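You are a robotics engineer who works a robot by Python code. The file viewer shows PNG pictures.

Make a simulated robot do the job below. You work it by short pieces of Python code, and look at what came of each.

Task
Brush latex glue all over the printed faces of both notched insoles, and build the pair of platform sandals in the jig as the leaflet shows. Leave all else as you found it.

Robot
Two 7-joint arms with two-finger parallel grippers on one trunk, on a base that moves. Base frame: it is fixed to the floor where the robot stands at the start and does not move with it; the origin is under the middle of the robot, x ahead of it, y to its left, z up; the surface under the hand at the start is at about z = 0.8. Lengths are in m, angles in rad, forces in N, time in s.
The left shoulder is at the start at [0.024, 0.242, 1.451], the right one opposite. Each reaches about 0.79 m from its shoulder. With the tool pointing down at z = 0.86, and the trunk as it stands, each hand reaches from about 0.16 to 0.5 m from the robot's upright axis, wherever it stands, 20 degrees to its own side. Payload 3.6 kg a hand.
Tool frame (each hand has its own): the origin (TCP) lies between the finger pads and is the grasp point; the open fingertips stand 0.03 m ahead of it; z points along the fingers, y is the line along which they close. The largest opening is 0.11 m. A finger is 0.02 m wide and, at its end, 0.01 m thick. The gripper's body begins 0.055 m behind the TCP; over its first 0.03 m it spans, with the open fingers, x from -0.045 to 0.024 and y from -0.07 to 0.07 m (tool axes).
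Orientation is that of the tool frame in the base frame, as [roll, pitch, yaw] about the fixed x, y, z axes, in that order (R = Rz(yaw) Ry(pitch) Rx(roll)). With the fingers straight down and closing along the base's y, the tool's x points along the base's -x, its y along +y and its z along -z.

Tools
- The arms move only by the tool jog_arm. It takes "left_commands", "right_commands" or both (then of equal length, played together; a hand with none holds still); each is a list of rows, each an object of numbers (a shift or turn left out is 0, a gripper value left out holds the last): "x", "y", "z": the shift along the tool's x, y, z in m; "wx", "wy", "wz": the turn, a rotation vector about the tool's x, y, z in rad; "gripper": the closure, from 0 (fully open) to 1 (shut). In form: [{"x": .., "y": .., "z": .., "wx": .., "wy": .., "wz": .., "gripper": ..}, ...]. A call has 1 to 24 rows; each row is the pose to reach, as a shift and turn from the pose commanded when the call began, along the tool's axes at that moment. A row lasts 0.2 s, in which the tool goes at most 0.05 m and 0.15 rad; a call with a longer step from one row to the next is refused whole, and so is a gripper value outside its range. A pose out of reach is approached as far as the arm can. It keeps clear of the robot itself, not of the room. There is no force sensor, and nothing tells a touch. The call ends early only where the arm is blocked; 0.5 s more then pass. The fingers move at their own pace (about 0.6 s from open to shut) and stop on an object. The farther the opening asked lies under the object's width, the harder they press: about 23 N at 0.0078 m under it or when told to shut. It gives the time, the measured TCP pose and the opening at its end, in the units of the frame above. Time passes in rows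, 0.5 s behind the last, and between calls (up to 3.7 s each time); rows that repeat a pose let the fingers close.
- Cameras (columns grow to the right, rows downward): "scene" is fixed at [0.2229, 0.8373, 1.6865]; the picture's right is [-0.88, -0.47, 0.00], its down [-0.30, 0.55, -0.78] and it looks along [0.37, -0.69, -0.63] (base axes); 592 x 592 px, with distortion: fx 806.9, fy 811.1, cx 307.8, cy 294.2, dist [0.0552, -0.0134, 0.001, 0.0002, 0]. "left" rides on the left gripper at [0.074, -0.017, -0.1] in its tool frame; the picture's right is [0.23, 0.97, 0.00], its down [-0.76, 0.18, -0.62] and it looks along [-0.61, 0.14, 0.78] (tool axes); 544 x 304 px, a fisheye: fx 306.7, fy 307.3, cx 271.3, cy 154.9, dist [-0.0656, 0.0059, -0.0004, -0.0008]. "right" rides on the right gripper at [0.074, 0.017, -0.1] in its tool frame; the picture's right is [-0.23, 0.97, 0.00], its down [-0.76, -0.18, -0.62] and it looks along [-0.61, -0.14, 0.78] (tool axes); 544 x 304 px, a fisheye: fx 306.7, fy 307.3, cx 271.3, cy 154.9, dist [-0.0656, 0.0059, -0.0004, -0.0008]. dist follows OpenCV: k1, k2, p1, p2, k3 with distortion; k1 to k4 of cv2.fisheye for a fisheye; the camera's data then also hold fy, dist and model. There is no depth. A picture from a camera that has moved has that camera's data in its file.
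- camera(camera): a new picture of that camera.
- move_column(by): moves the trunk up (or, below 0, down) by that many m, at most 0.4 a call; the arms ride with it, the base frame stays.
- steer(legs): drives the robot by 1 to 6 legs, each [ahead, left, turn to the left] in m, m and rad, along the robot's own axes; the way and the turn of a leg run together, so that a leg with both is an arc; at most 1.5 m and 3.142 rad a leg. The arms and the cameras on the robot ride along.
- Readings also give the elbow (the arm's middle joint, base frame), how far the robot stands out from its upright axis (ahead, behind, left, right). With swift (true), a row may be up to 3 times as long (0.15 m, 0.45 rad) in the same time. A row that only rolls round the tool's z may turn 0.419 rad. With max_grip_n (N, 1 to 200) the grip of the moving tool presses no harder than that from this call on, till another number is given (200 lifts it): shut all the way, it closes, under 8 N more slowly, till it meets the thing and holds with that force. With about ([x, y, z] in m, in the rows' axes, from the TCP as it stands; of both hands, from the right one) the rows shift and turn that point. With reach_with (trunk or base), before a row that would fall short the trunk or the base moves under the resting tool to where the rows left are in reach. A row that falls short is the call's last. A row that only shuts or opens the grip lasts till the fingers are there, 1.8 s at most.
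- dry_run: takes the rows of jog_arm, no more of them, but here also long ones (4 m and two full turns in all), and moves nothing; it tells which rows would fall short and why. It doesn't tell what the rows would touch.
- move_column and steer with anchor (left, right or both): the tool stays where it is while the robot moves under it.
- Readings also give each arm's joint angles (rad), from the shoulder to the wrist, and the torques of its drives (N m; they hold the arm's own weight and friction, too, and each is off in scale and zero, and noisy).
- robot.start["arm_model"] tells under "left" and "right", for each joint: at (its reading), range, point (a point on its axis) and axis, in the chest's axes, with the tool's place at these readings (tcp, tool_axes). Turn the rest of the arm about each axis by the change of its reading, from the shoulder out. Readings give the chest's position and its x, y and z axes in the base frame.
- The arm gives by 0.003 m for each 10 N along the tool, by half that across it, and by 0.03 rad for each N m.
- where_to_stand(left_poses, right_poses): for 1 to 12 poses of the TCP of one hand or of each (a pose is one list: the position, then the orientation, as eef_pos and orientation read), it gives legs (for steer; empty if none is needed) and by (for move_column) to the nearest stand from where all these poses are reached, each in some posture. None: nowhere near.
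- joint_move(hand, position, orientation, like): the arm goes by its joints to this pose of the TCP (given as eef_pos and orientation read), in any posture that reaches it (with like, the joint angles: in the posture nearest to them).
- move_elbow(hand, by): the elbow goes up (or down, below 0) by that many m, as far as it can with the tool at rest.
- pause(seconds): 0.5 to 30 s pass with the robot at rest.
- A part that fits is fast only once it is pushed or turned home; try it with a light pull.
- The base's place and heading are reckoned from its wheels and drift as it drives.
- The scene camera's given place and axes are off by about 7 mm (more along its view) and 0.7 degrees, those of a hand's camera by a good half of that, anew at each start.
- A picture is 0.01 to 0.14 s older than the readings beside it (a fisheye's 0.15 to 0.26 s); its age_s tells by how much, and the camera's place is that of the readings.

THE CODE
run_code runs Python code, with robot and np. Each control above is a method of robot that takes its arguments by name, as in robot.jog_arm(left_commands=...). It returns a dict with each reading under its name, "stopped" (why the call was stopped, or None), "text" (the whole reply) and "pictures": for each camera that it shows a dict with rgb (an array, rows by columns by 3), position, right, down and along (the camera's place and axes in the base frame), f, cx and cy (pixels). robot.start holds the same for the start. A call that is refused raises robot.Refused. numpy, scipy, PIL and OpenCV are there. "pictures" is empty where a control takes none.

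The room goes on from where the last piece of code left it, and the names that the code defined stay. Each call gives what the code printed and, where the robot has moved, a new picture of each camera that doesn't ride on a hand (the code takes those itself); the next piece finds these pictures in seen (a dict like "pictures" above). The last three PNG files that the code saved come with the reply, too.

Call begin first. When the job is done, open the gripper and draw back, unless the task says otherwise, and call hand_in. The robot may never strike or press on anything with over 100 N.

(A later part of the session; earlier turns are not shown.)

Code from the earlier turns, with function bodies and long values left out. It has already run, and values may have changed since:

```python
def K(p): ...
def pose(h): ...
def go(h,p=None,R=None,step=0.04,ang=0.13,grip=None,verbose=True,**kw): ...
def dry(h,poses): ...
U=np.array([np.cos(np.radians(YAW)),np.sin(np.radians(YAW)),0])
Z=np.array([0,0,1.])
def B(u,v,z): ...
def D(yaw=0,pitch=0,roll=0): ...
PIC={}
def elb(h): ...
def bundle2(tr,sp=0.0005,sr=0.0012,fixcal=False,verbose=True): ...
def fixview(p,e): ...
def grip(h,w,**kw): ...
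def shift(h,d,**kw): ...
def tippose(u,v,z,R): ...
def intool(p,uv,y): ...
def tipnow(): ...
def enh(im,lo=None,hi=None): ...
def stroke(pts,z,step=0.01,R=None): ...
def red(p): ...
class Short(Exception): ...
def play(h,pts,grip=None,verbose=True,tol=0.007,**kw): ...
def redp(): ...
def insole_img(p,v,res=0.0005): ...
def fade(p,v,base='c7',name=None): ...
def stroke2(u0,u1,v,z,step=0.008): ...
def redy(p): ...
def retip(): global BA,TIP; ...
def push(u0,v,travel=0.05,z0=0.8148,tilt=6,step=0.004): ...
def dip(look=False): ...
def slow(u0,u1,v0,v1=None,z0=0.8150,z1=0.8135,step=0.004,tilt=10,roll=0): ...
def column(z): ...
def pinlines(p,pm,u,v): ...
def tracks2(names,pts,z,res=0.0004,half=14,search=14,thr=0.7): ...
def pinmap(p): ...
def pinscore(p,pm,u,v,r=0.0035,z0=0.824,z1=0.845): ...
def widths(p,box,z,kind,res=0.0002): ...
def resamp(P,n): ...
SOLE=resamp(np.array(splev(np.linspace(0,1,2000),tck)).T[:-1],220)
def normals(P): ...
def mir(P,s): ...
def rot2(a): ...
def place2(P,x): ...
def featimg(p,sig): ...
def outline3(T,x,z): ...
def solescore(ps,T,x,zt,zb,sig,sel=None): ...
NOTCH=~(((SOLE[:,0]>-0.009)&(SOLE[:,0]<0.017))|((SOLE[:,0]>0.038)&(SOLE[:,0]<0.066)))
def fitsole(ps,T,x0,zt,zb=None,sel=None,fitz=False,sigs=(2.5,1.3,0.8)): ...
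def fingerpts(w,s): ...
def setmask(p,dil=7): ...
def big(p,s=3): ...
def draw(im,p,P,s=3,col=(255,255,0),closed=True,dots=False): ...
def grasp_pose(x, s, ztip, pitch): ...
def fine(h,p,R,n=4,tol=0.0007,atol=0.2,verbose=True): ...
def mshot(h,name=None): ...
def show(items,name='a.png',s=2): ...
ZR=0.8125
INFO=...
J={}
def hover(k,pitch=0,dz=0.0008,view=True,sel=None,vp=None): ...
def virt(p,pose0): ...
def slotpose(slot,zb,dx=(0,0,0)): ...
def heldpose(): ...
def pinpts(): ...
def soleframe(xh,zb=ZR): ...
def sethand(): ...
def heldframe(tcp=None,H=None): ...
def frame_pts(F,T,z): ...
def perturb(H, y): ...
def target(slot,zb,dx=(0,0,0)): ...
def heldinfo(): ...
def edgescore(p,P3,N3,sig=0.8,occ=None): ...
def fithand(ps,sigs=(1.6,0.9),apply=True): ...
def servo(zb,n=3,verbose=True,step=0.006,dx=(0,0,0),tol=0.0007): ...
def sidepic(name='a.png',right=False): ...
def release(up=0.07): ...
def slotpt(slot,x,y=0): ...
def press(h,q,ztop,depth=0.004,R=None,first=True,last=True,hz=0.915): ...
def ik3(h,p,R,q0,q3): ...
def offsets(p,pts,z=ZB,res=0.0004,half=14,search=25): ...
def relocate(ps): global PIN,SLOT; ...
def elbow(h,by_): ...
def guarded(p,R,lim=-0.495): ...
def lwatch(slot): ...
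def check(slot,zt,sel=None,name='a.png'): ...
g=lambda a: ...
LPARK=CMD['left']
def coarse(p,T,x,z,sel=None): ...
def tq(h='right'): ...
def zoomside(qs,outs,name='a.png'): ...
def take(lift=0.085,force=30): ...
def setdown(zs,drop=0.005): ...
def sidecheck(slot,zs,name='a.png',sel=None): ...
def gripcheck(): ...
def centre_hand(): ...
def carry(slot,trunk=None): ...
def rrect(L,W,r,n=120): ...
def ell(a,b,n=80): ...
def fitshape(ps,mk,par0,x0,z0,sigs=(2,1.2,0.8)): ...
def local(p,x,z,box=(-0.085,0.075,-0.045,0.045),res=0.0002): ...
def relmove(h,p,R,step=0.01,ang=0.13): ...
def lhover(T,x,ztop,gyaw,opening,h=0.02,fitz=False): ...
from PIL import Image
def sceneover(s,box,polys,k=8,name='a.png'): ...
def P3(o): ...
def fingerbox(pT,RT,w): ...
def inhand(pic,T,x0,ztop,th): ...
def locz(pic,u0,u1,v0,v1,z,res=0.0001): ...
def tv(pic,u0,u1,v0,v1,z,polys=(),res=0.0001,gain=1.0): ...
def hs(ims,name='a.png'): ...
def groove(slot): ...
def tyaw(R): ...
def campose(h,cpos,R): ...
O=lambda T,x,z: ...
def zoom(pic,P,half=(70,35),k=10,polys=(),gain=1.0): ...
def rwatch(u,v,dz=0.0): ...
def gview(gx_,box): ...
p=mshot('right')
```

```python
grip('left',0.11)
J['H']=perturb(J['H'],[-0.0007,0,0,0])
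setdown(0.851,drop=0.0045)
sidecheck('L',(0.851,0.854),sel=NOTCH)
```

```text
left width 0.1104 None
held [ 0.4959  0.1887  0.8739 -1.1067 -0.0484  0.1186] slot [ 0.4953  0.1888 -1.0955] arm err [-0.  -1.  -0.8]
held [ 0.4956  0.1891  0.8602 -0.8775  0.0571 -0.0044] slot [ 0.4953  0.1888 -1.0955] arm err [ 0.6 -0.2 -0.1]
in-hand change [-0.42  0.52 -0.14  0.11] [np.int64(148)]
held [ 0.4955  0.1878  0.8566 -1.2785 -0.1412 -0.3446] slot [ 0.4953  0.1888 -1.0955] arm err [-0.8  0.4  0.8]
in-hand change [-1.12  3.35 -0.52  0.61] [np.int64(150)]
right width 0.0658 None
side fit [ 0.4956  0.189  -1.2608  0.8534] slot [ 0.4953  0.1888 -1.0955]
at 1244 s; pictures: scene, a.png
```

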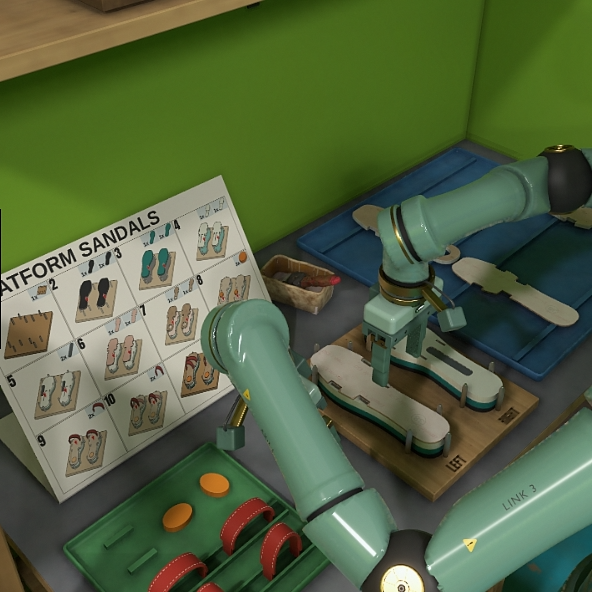

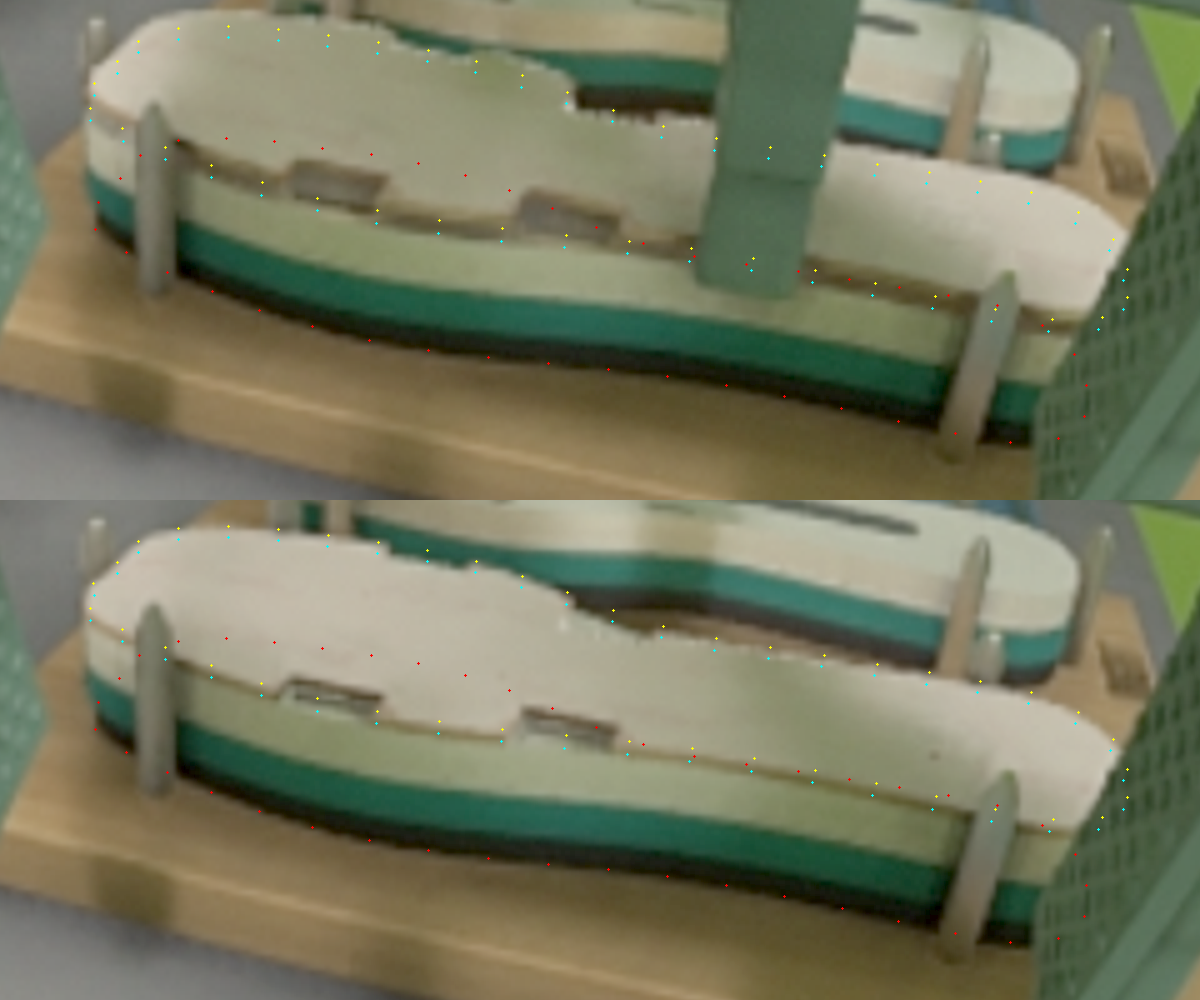

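```python
xi=check('L',0.854,sel=NOTCH,name='c.png')
hs([tv(PIC['chk'],0.47,0.58,0.135,0.245,0.852,res=0.00012)],'b.png')
go('left',*LPARK,verbose=False)
guarded(B(0.45,-0.05,0.985),D(0,-2))
guarded(B(0.44,-0.18,0.985),D(0,-2))
hover('in2',pitch=0,dz=-0.0035,view=True,sel=NOTCH)
```

```text
placed [ 0.495   0.189  -1.2329] slot [ 0.4953  0.1888 -1.0955] 1.38763427734375
right width 0.11 None
view fit [ 0.5131 -0.1986 -0.6324] 1.931336522102356 other hand 1.2614980936050415 elbow [ 0.3645 -0.454   1.1234]
right fine [ 0.4819 -0.202   0.8613] [-0.2 -1.   0.3] [0.04 0.11 0.08] 4
near fit [ 0.5126 -0.1977 -0.6178] 0.798222005367279 elbow [ 0.336  -0.4496  1.0549]
at 1260 s; pictures: scene, c.png, b.png, a.png
```

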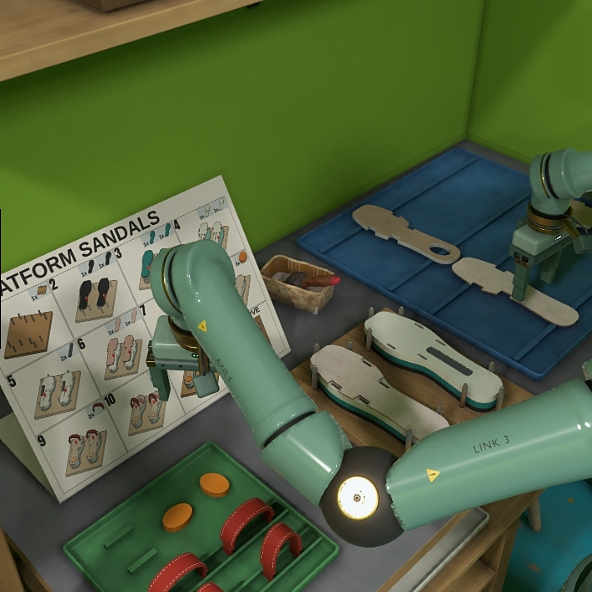

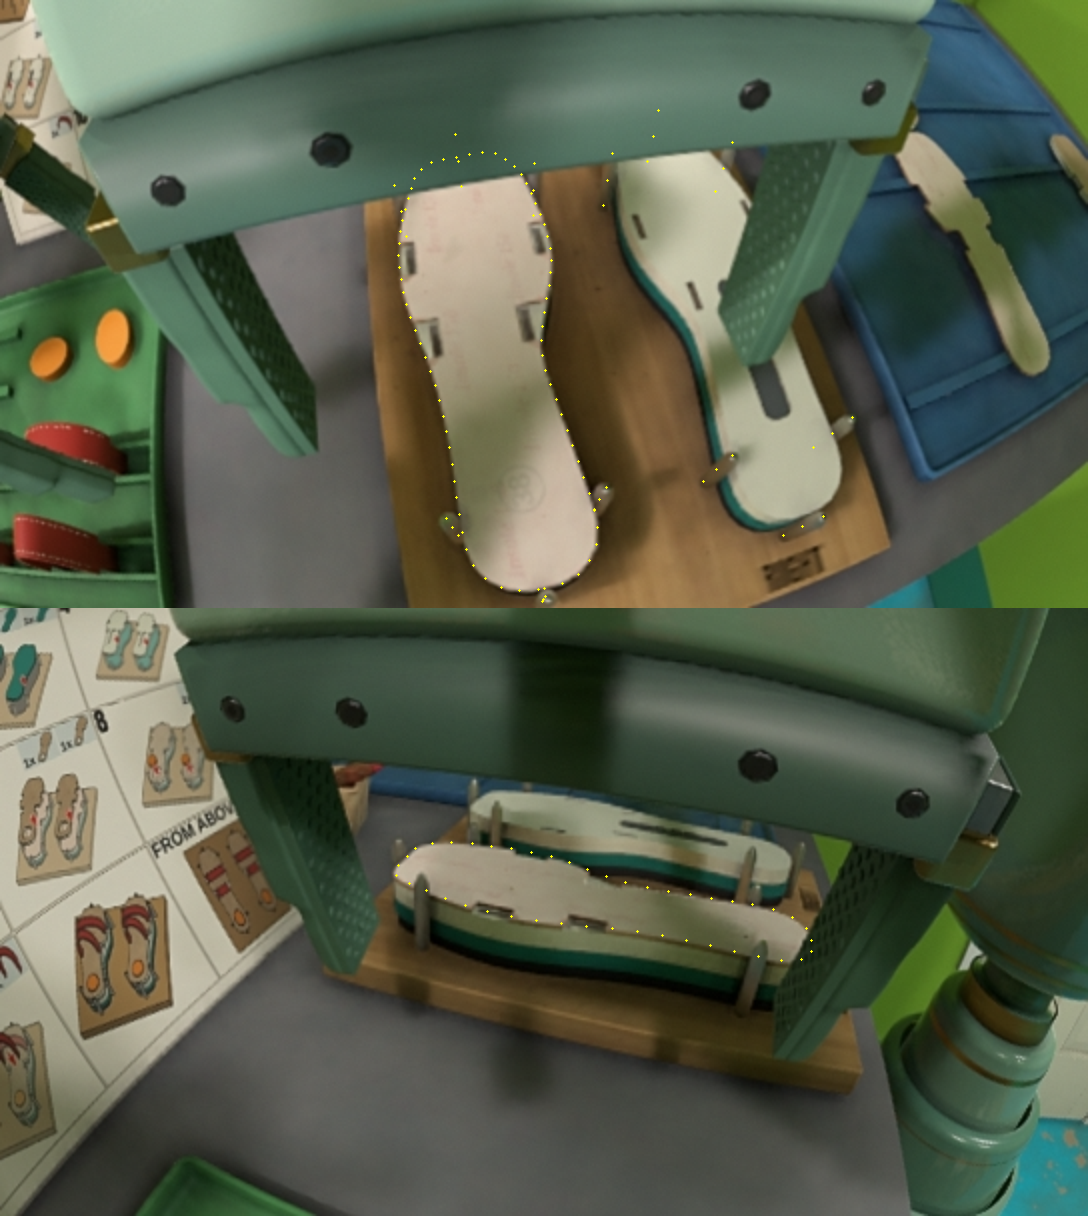

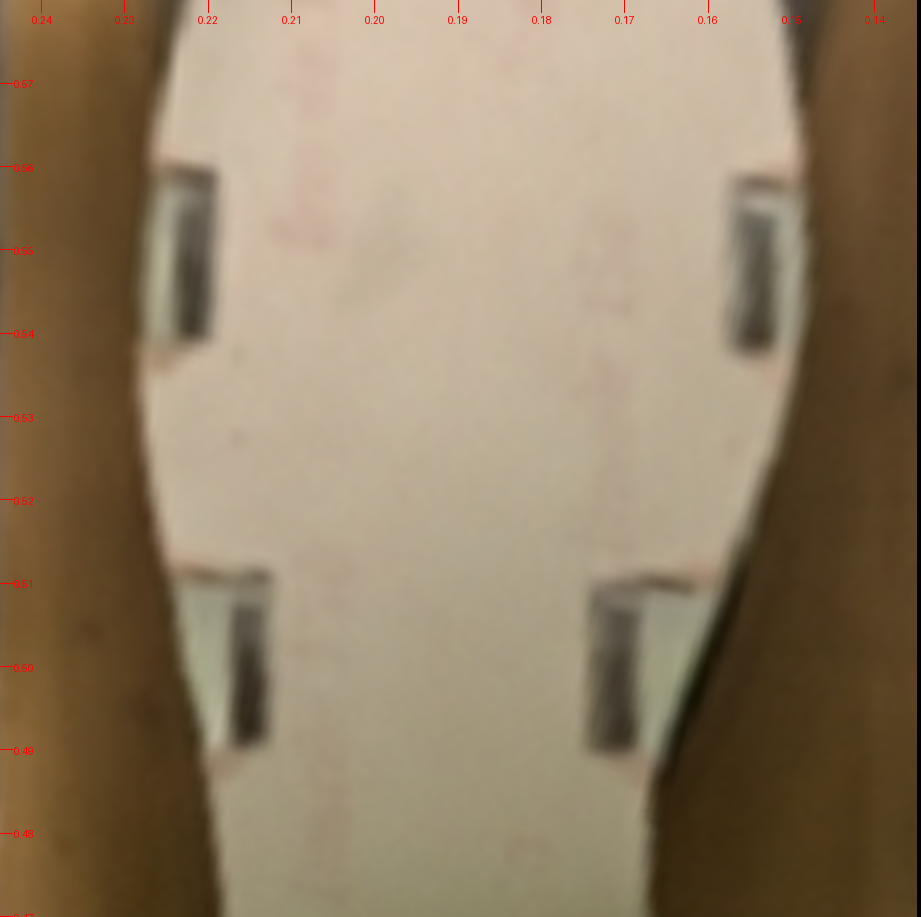

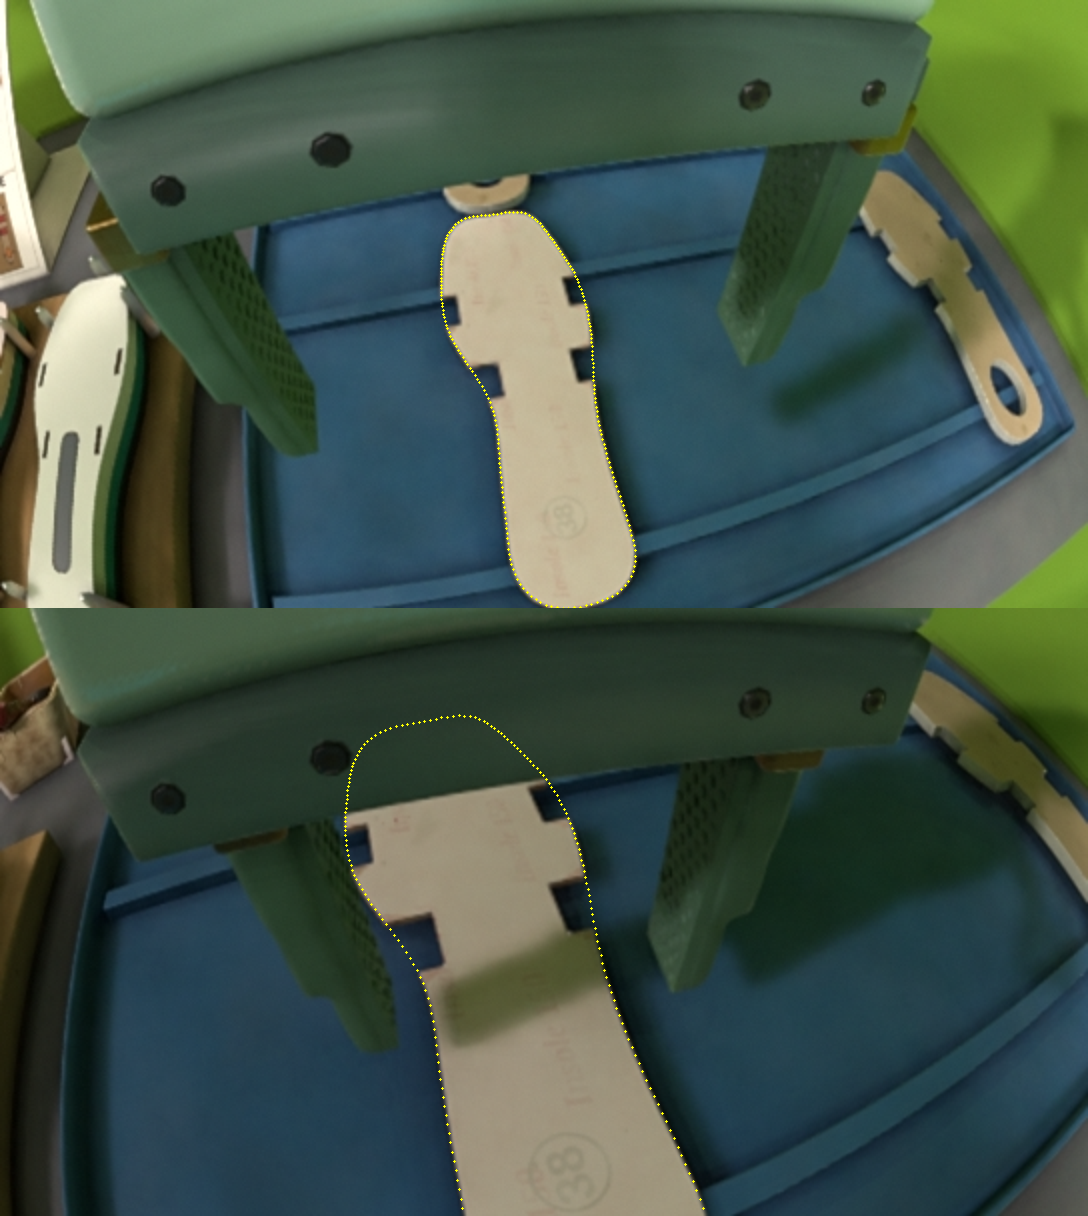

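```python
take()
centre_hand()
J['H']=perturb(J['H'],[-0.0005,0.0005,0,0])
carry('R',trunk=1.19)
```

```text
right width 0.0499 None
closed fit [ 0.5128 -0.1963 -0.7282] before [ 0.5126 -0.1977 -0.6178] view [ 0.5131 -0.1986 -0.6324] tip z 0.8097
in hand: side offset mm 1.6 yaw 4.72
in-hand change [-0.43 -0.37 -0.05  0.21] [np.int64(149)]
in-hand change [ 0.08 -0.7   0.03  0.61] [np.int64(33)]
[ 0.4938  0.0663  0.8814 -0.9612 -0.0571 -0.0047] [1.295, 0.159, -1.396, 1.73, 1.915, -2.15, 2.45]
at 1273 s; pictures: scene, a.png
```

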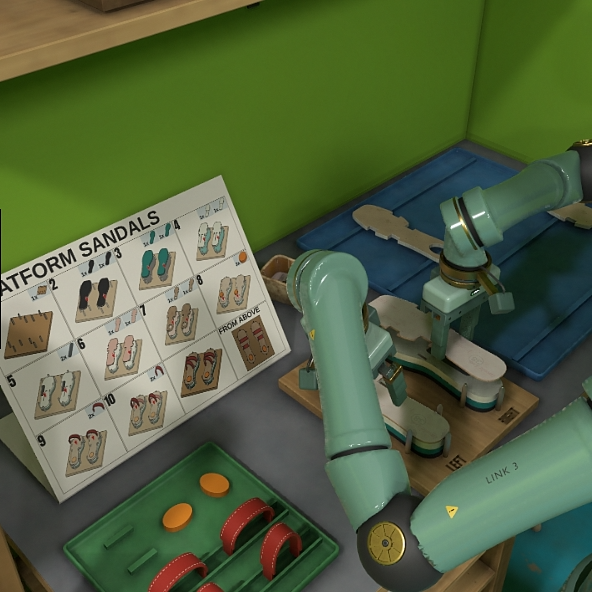

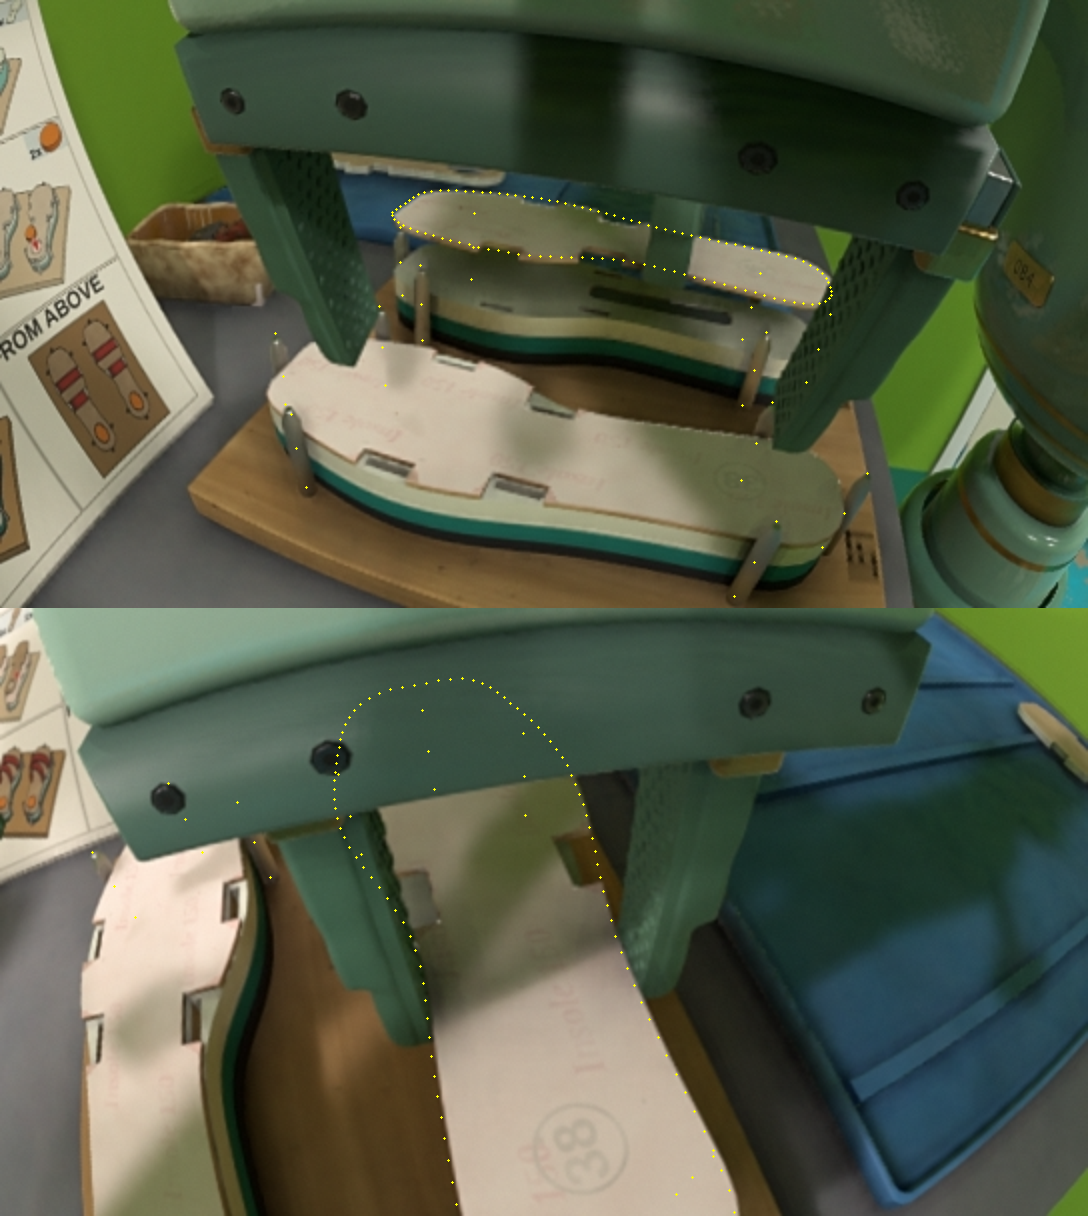

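```python
setdown(0.851,drop=0.004)
sidecheck('R',(0.851,0.854),sel=NOTCH)
xi=check('R',0.854,sel=NOTCH,name='c.png')
hs([tv(PIC['chk'],0.47,0.58,0.01,0.12,0.852,res=0.00012)],'b.png')
```

```text
held [ 0.4931  0.0658  0.8764 -1.1932 -0.0292 -0.3473] slot [ 0.4933  0.066  -1.0562] arm err [-0.2  0.3  0. ]
held [ 0.4947  0.0661  0.8589 -1.1903 -0.1142 -0.0093] slot [ 0.4933  0.066  -1.0562] arm err [1.9 0.4 0.2]
in-hand change [-1.94  0.68 -0.85  2.09] [np.int64(146)]
Traceback (most recent call last):
  File "code169", line 2, in <module>
    setdown(0.851,drop=0.004)
    ~~~~~~~^^^^^^^^^^^^^^^^^^
  File "code114", line 18, in setdown
    if abs(y[3])>1.8: show([(q,[frame_pts(heldframe(),J['T'],J['th'])[0][::2]])]);raise Short('tilted at the pins')
                                                                                  ^^^^^^^^^^^^^^^^^^^^^^^^^^^^^^^^^
Short: tilted at the pins
at 1278 s; pictures: scene, a.png
```

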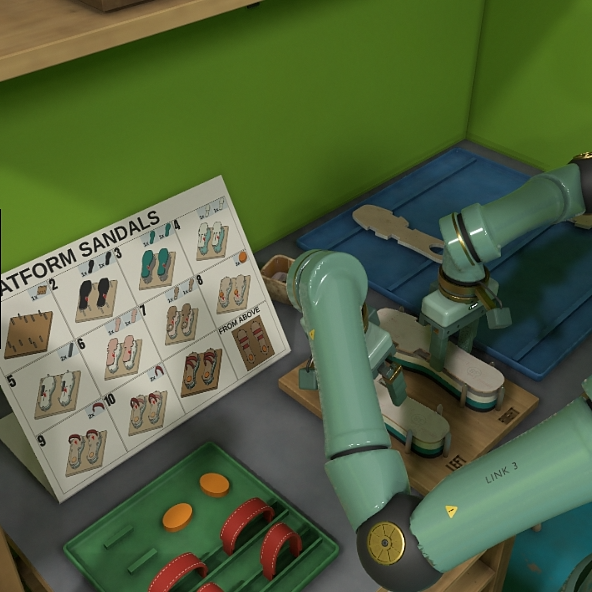

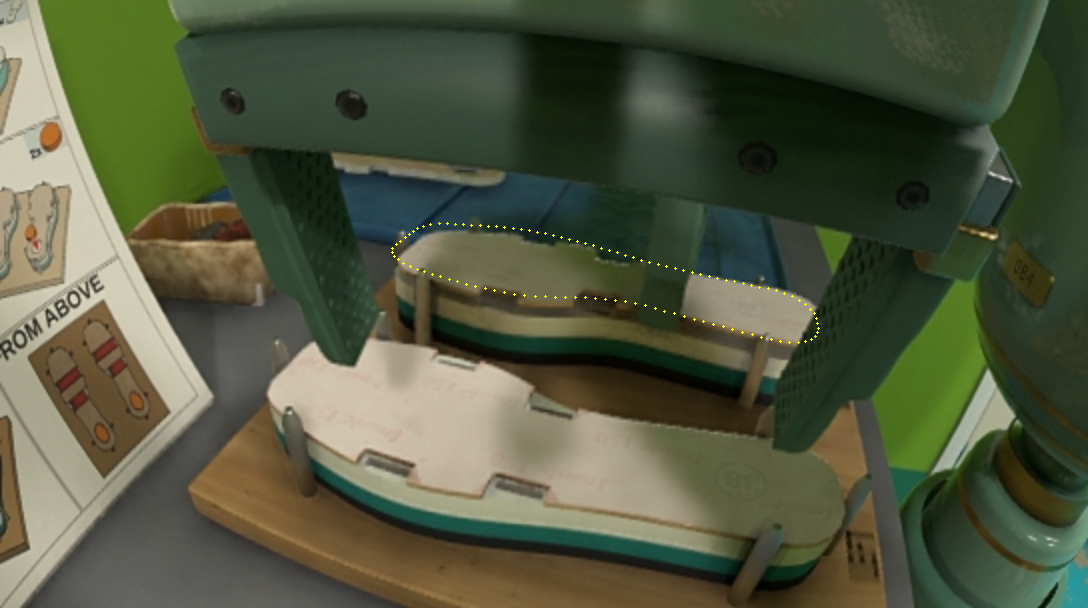

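```python
q=mshot('left');q['rt']=pose('right'); r_=mshot('right'); r_['rt']=pose('right')
fithand([q],apply=False); fithand([r_],apply=False)
Image.fromarray(np.vstack([zoom(q,B(0.49,0.066,0.855),(120,40),6,[],1.4)])).save('b.png')
show([(r_,[frame_pts(heldframe(),J['T'],J['th'])[0][::2],pinpts()])],'a.png',s=3)
print(heldinfo())
```

```text
in-hand change [-1.92  0.67 -0.78  2.19] [np.int64(146)]
in-hand change [-1.92 -0.24  0.22  1.05] [np.int64(34)]
[ 0.4947  0.066   0.8589 -1.3631 -0.162  -0.1282]
at 1279 s; pictures: scene, b.png, a.png
```

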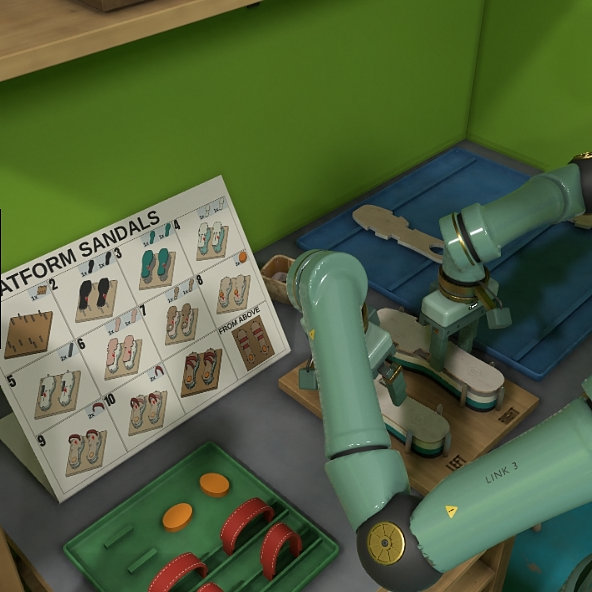

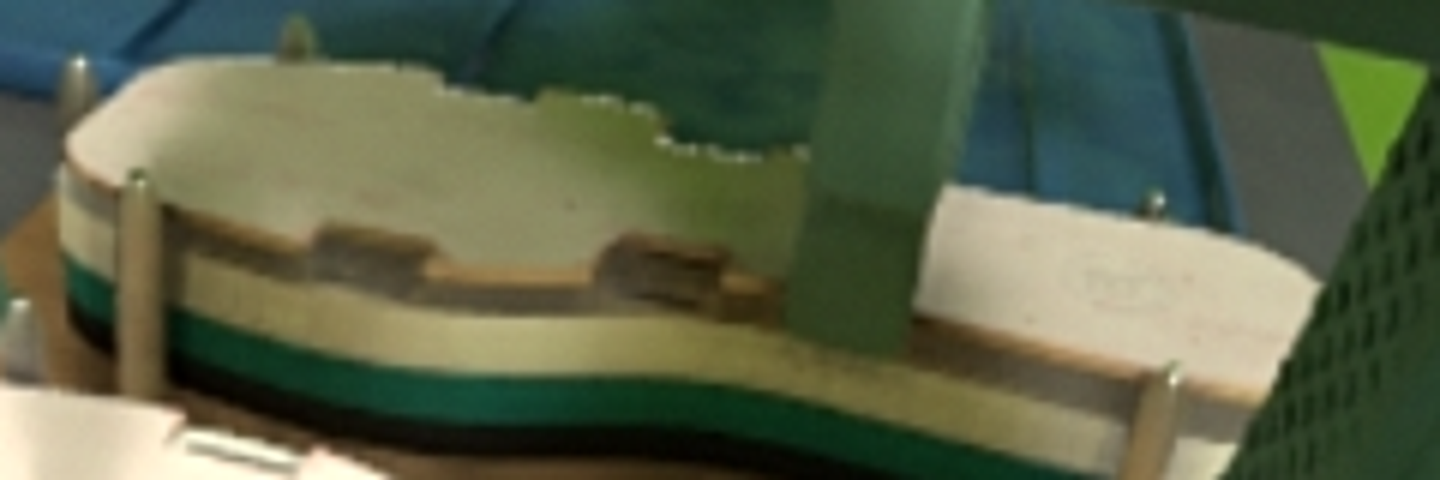

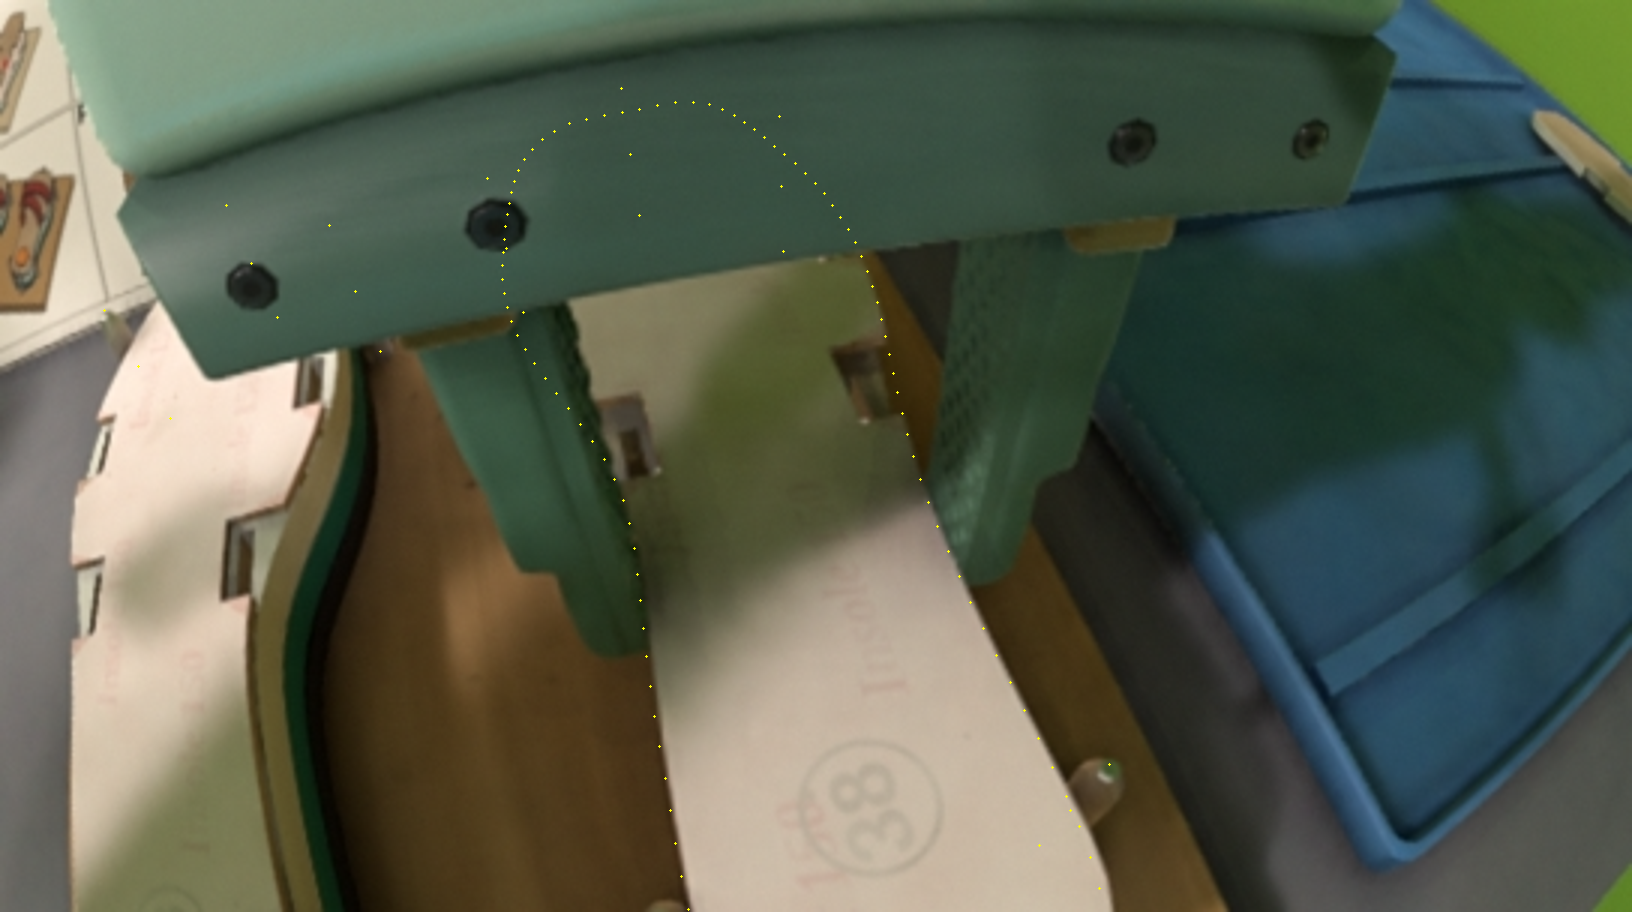

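```python
shift('right',U*0.0013)
shift('right',-Z*0.003,step=0.002)
q=mshot('left');q['rt']=pose('right'); fithand([q],apply=False); print(heldinfo())
release(); J['lastq']=q
sidecheck('R',(0.851,0.854),sel=NOTCH)
```

```text
right at [0.4603 0.0638 0.8853] err [-1.   0.7 -0.5] [-0.04  0.3  -0.02] w 0.0499 t 1279.3
right at [0.4618 0.0636 0.8824] err [ 0.5  0.5 -0.4] [-0.08  0.19 -0.02] w 0.0499 t 1280.0
in-hand change [-1.97  0.73 -0.52  2.09] [np.int64(145)]
[ 0.4946  0.0662  0.8553 -1.2476 -0.2284 -0.0186]
right width 0.0661 None
side fit [ 0.4916  0.0657 -1.2681  0.8535] slot [ 0.4933  0.066  -1.0562]
at 1284 s; pictures: scene, a.png
```

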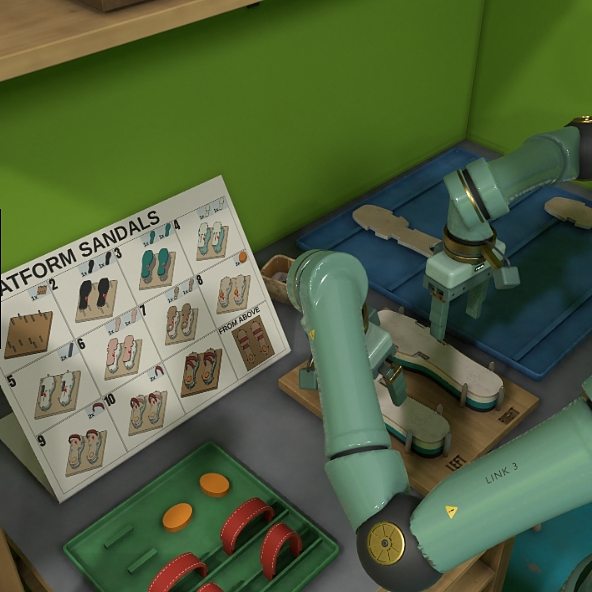

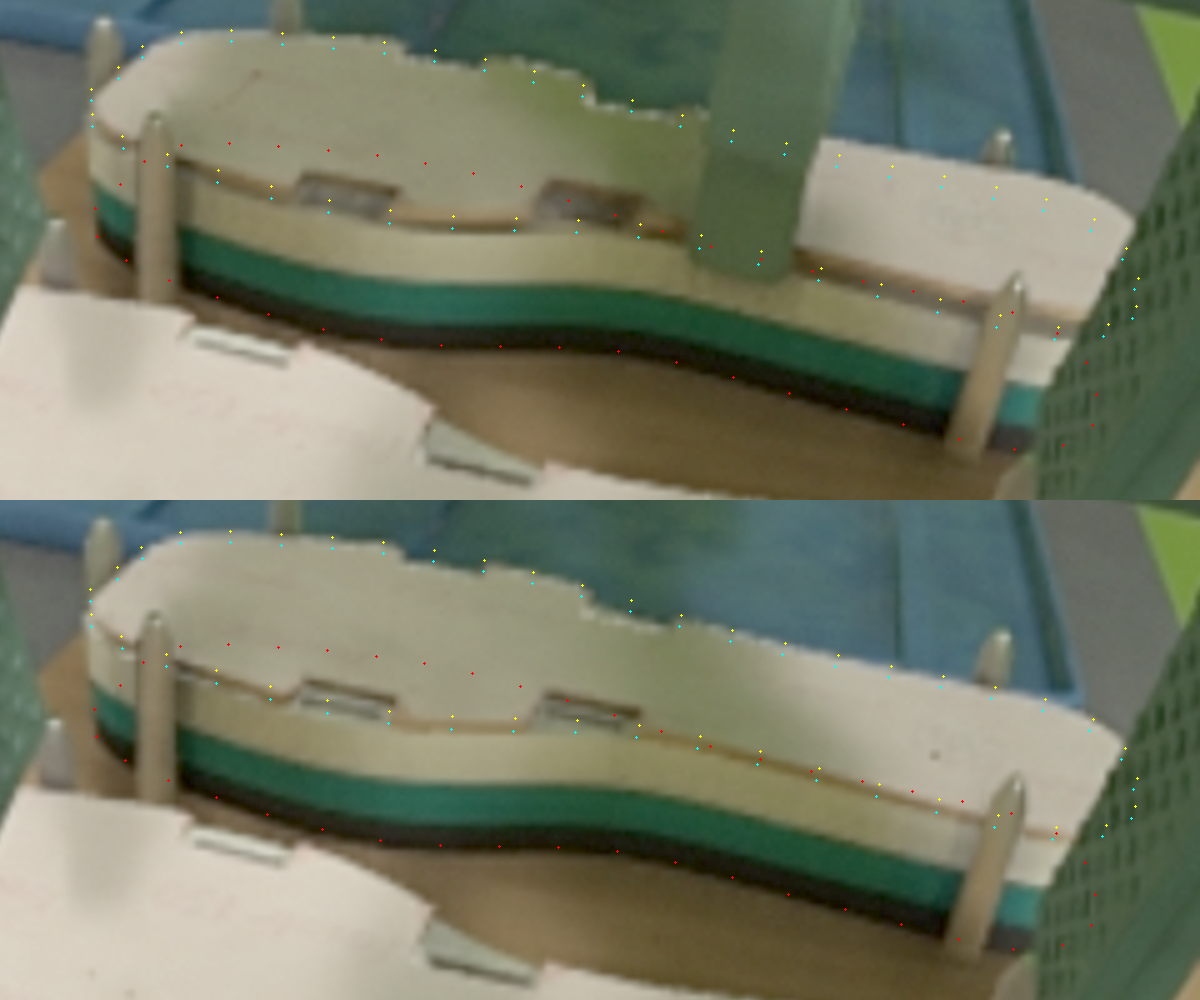

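```python
xi=check('R',0.854,sel=NOTCH,name='c.png')
go('right',B(0.53,0.06,0.95),D(0,0),verbose=False); pz=mshot('right')
hs([tv(PIC['chk'],0.47,0.58,0.01,0.12,0.852,res=0.00013),tv(pz,0.47,0.58,0.01,0.12,0.852,res=0.00013)],'b.png')
```

```text
placed [ 0.4931  0.0659 -1.2219] slot [ 0.4933  0.066  -1.0562] 1.374860405921936
at 1287 s; pictures: scene, c.png, b.png
```

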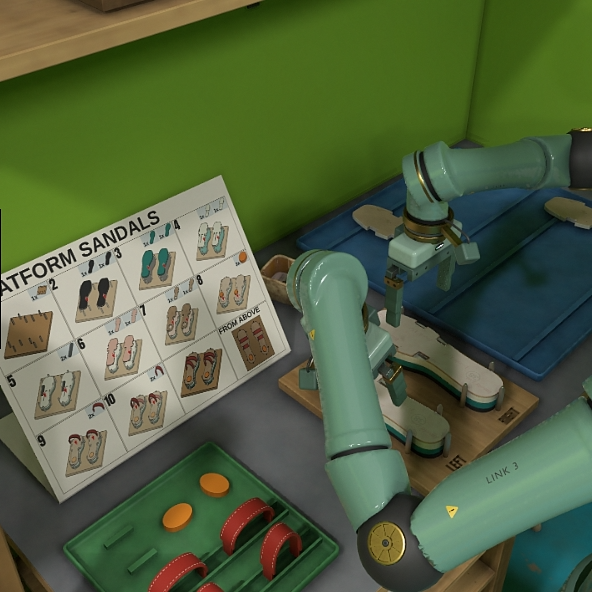

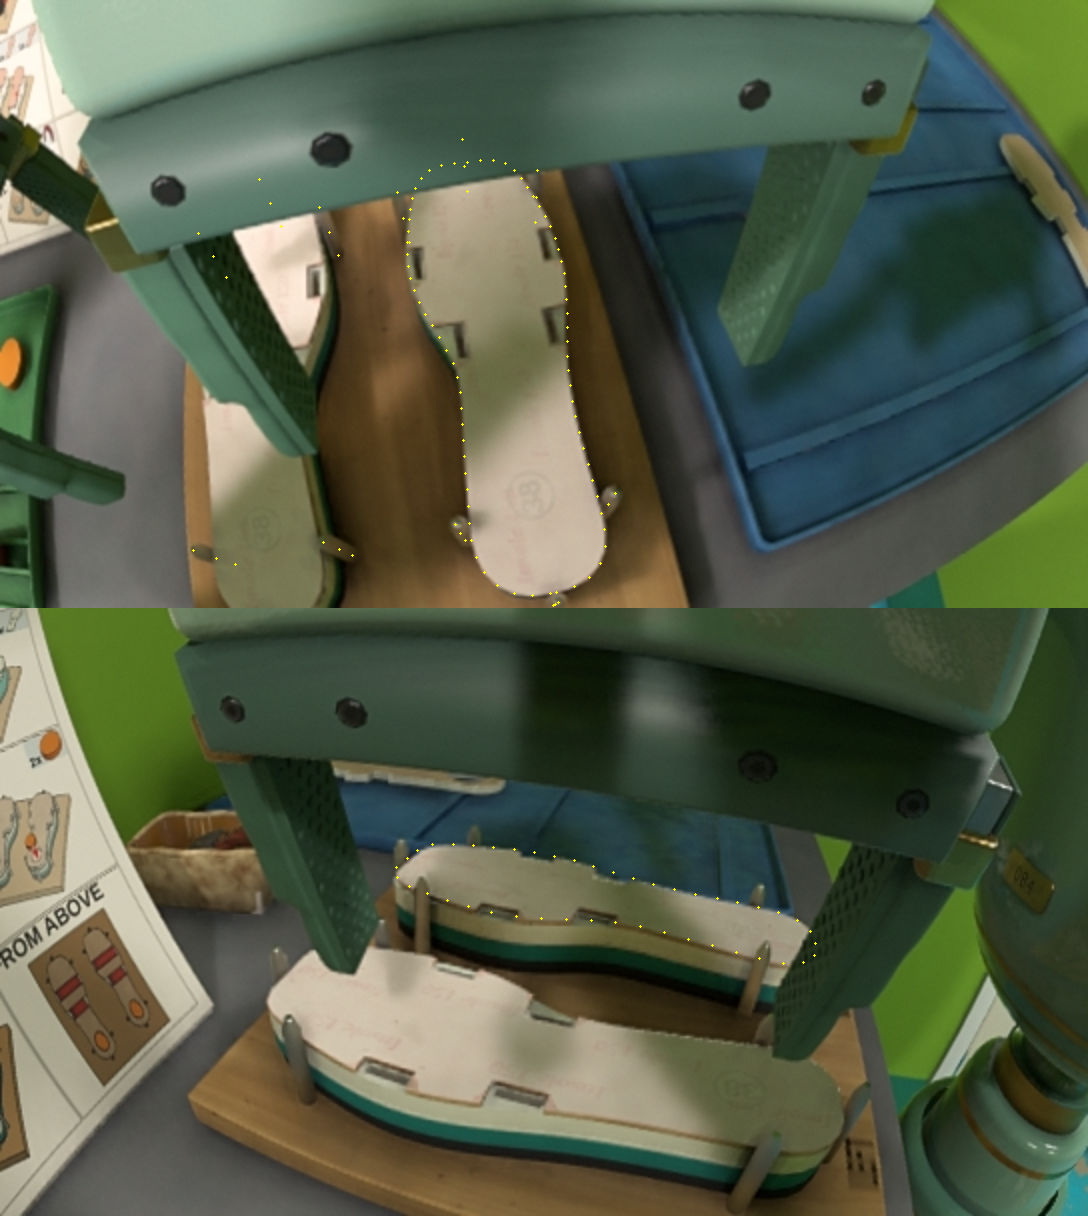

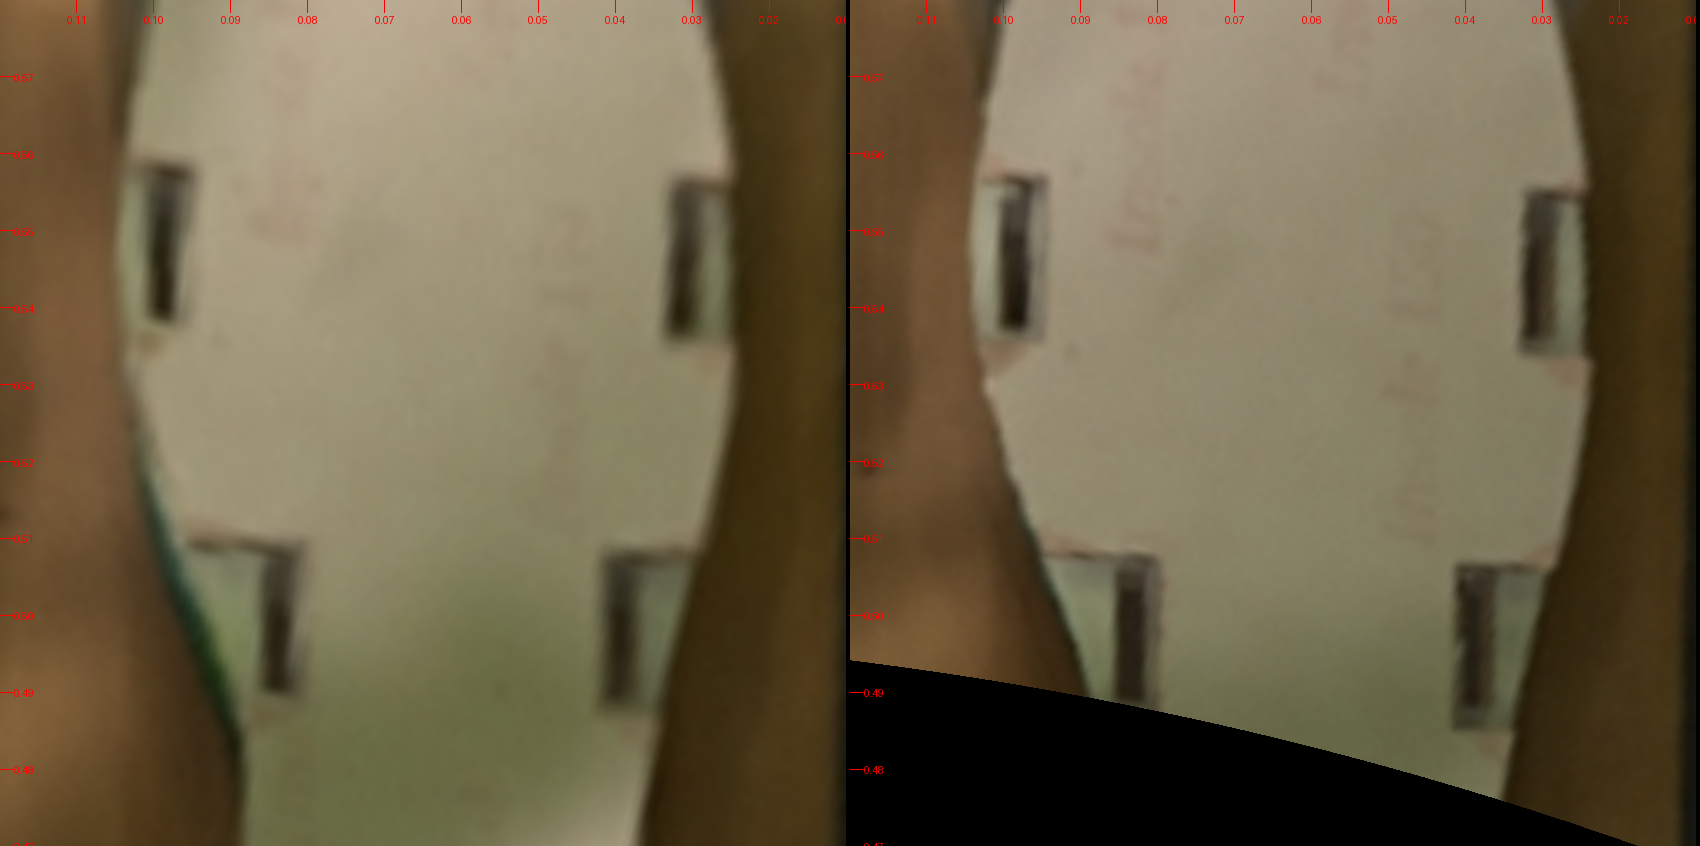

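```python
go('left',*LPARK,verbose=False)
guarded(B(0.58,-0.12,0.985),D(0,0))
column(1.14)
x=INFO['cork1'][2]
vp=(B(x[0]-0.085,x[1]+0.015,0.98),D(0,0))
pg,Rg=grasp_pose(x,1,ZR-0.0035,0)
print(dry('right',[vp,(pg+Z*0.06,Rg),(pg,Rg)]), elb('right'))
```

```text
every row is in reach [ 0.4496 -0.3664  1.0898]
at 1293 s; pictures: scene
```

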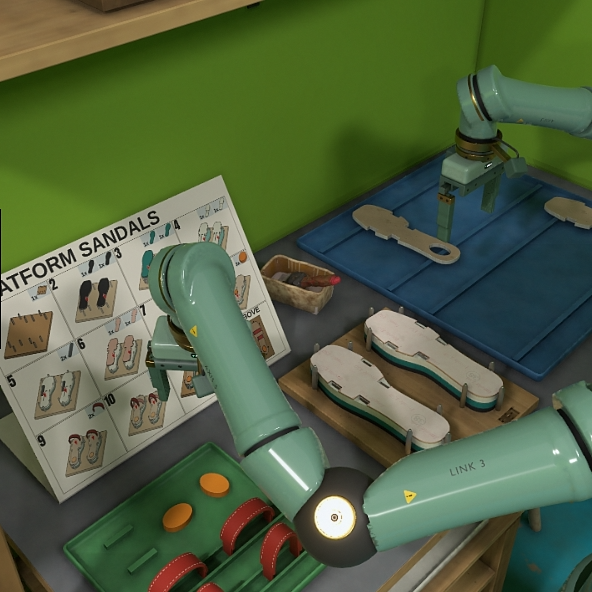

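```python
hover('cork1',pitch=0,dz=-0.0035,view=True,sel=NOTCH,vp=vp)
```

```text
right width 0.11 None
view fit [ 0.7577 -0.2001  0.026 ] 1.6164785623550415 other hand 1.1631615161895752 elbow [ 0.4539 -0.3573  1.0777]
right fine [ 0.7267 -0.1969  0.8626] [-0.1  0.5  1.6] [-0.26 -0.08 -0.12] 4
near fit [ 0.7573 -0.2004  0.0555] 0.703627347946167 elbow [ 0.4593 -0.2989  1.0245]
at 1300 s; pictures: scene, a.png
```

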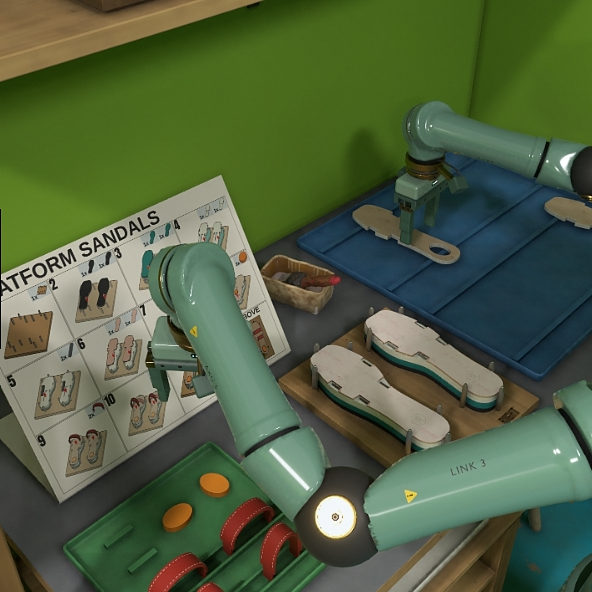

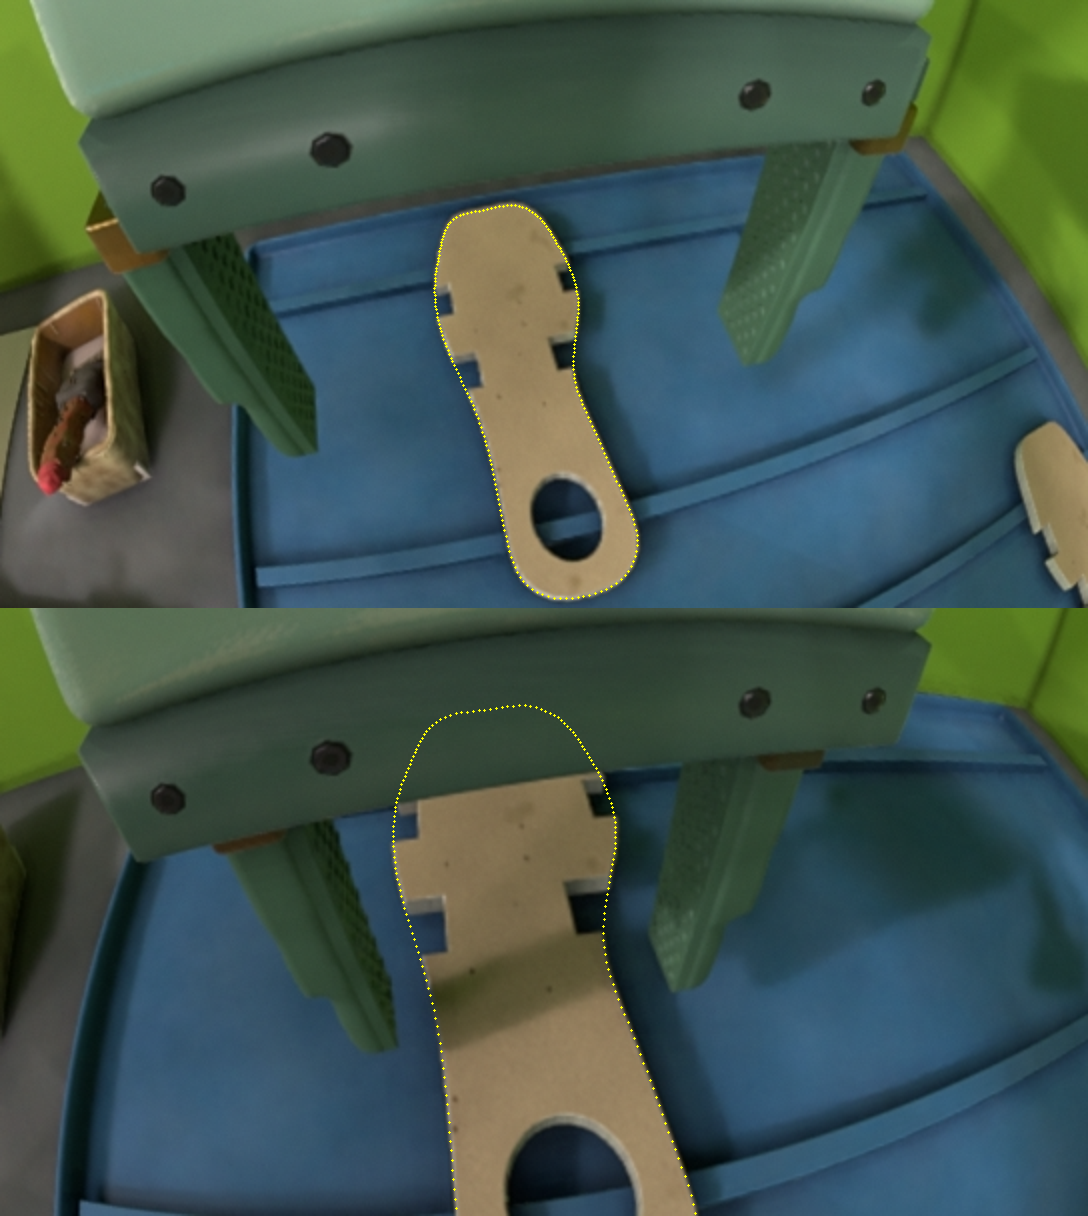

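```python
take()
centre_hand()
J['H']=perturb(J['H'],[0,0.0005,0,0])
carry('L',trunk=1.19)
```

```text
right width 0.0498 None
closed fit [ 0.7579 -0.1996  0.1135] before [ 0.7573 -0.2004  0.0555] view [ 0.7577 -0.2001  0.026 ] tip z 0.8096
in hand: side offset mm 2.1 yaw -4.52
elbow [ 0.4173 -0.3757  1.0834] [1.283, 0.656, -1.26, 2.0, 2.019, -2.15, 2.054]
in-hand change [-1.23  0.79 -1.05 -1.42] [np.int64(154)]
in-hand change [ 0.77 -2.16  0.56  2.52] [np.int64(27)]
[ 0.495   0.19    0.8807 -1.5273 -1.4847 -0.1097] [1.337, -0.267, -1.408, 1.185, 1.813, -2.042, 2.136]
at 1316 s; pictures: scene, a.png
```

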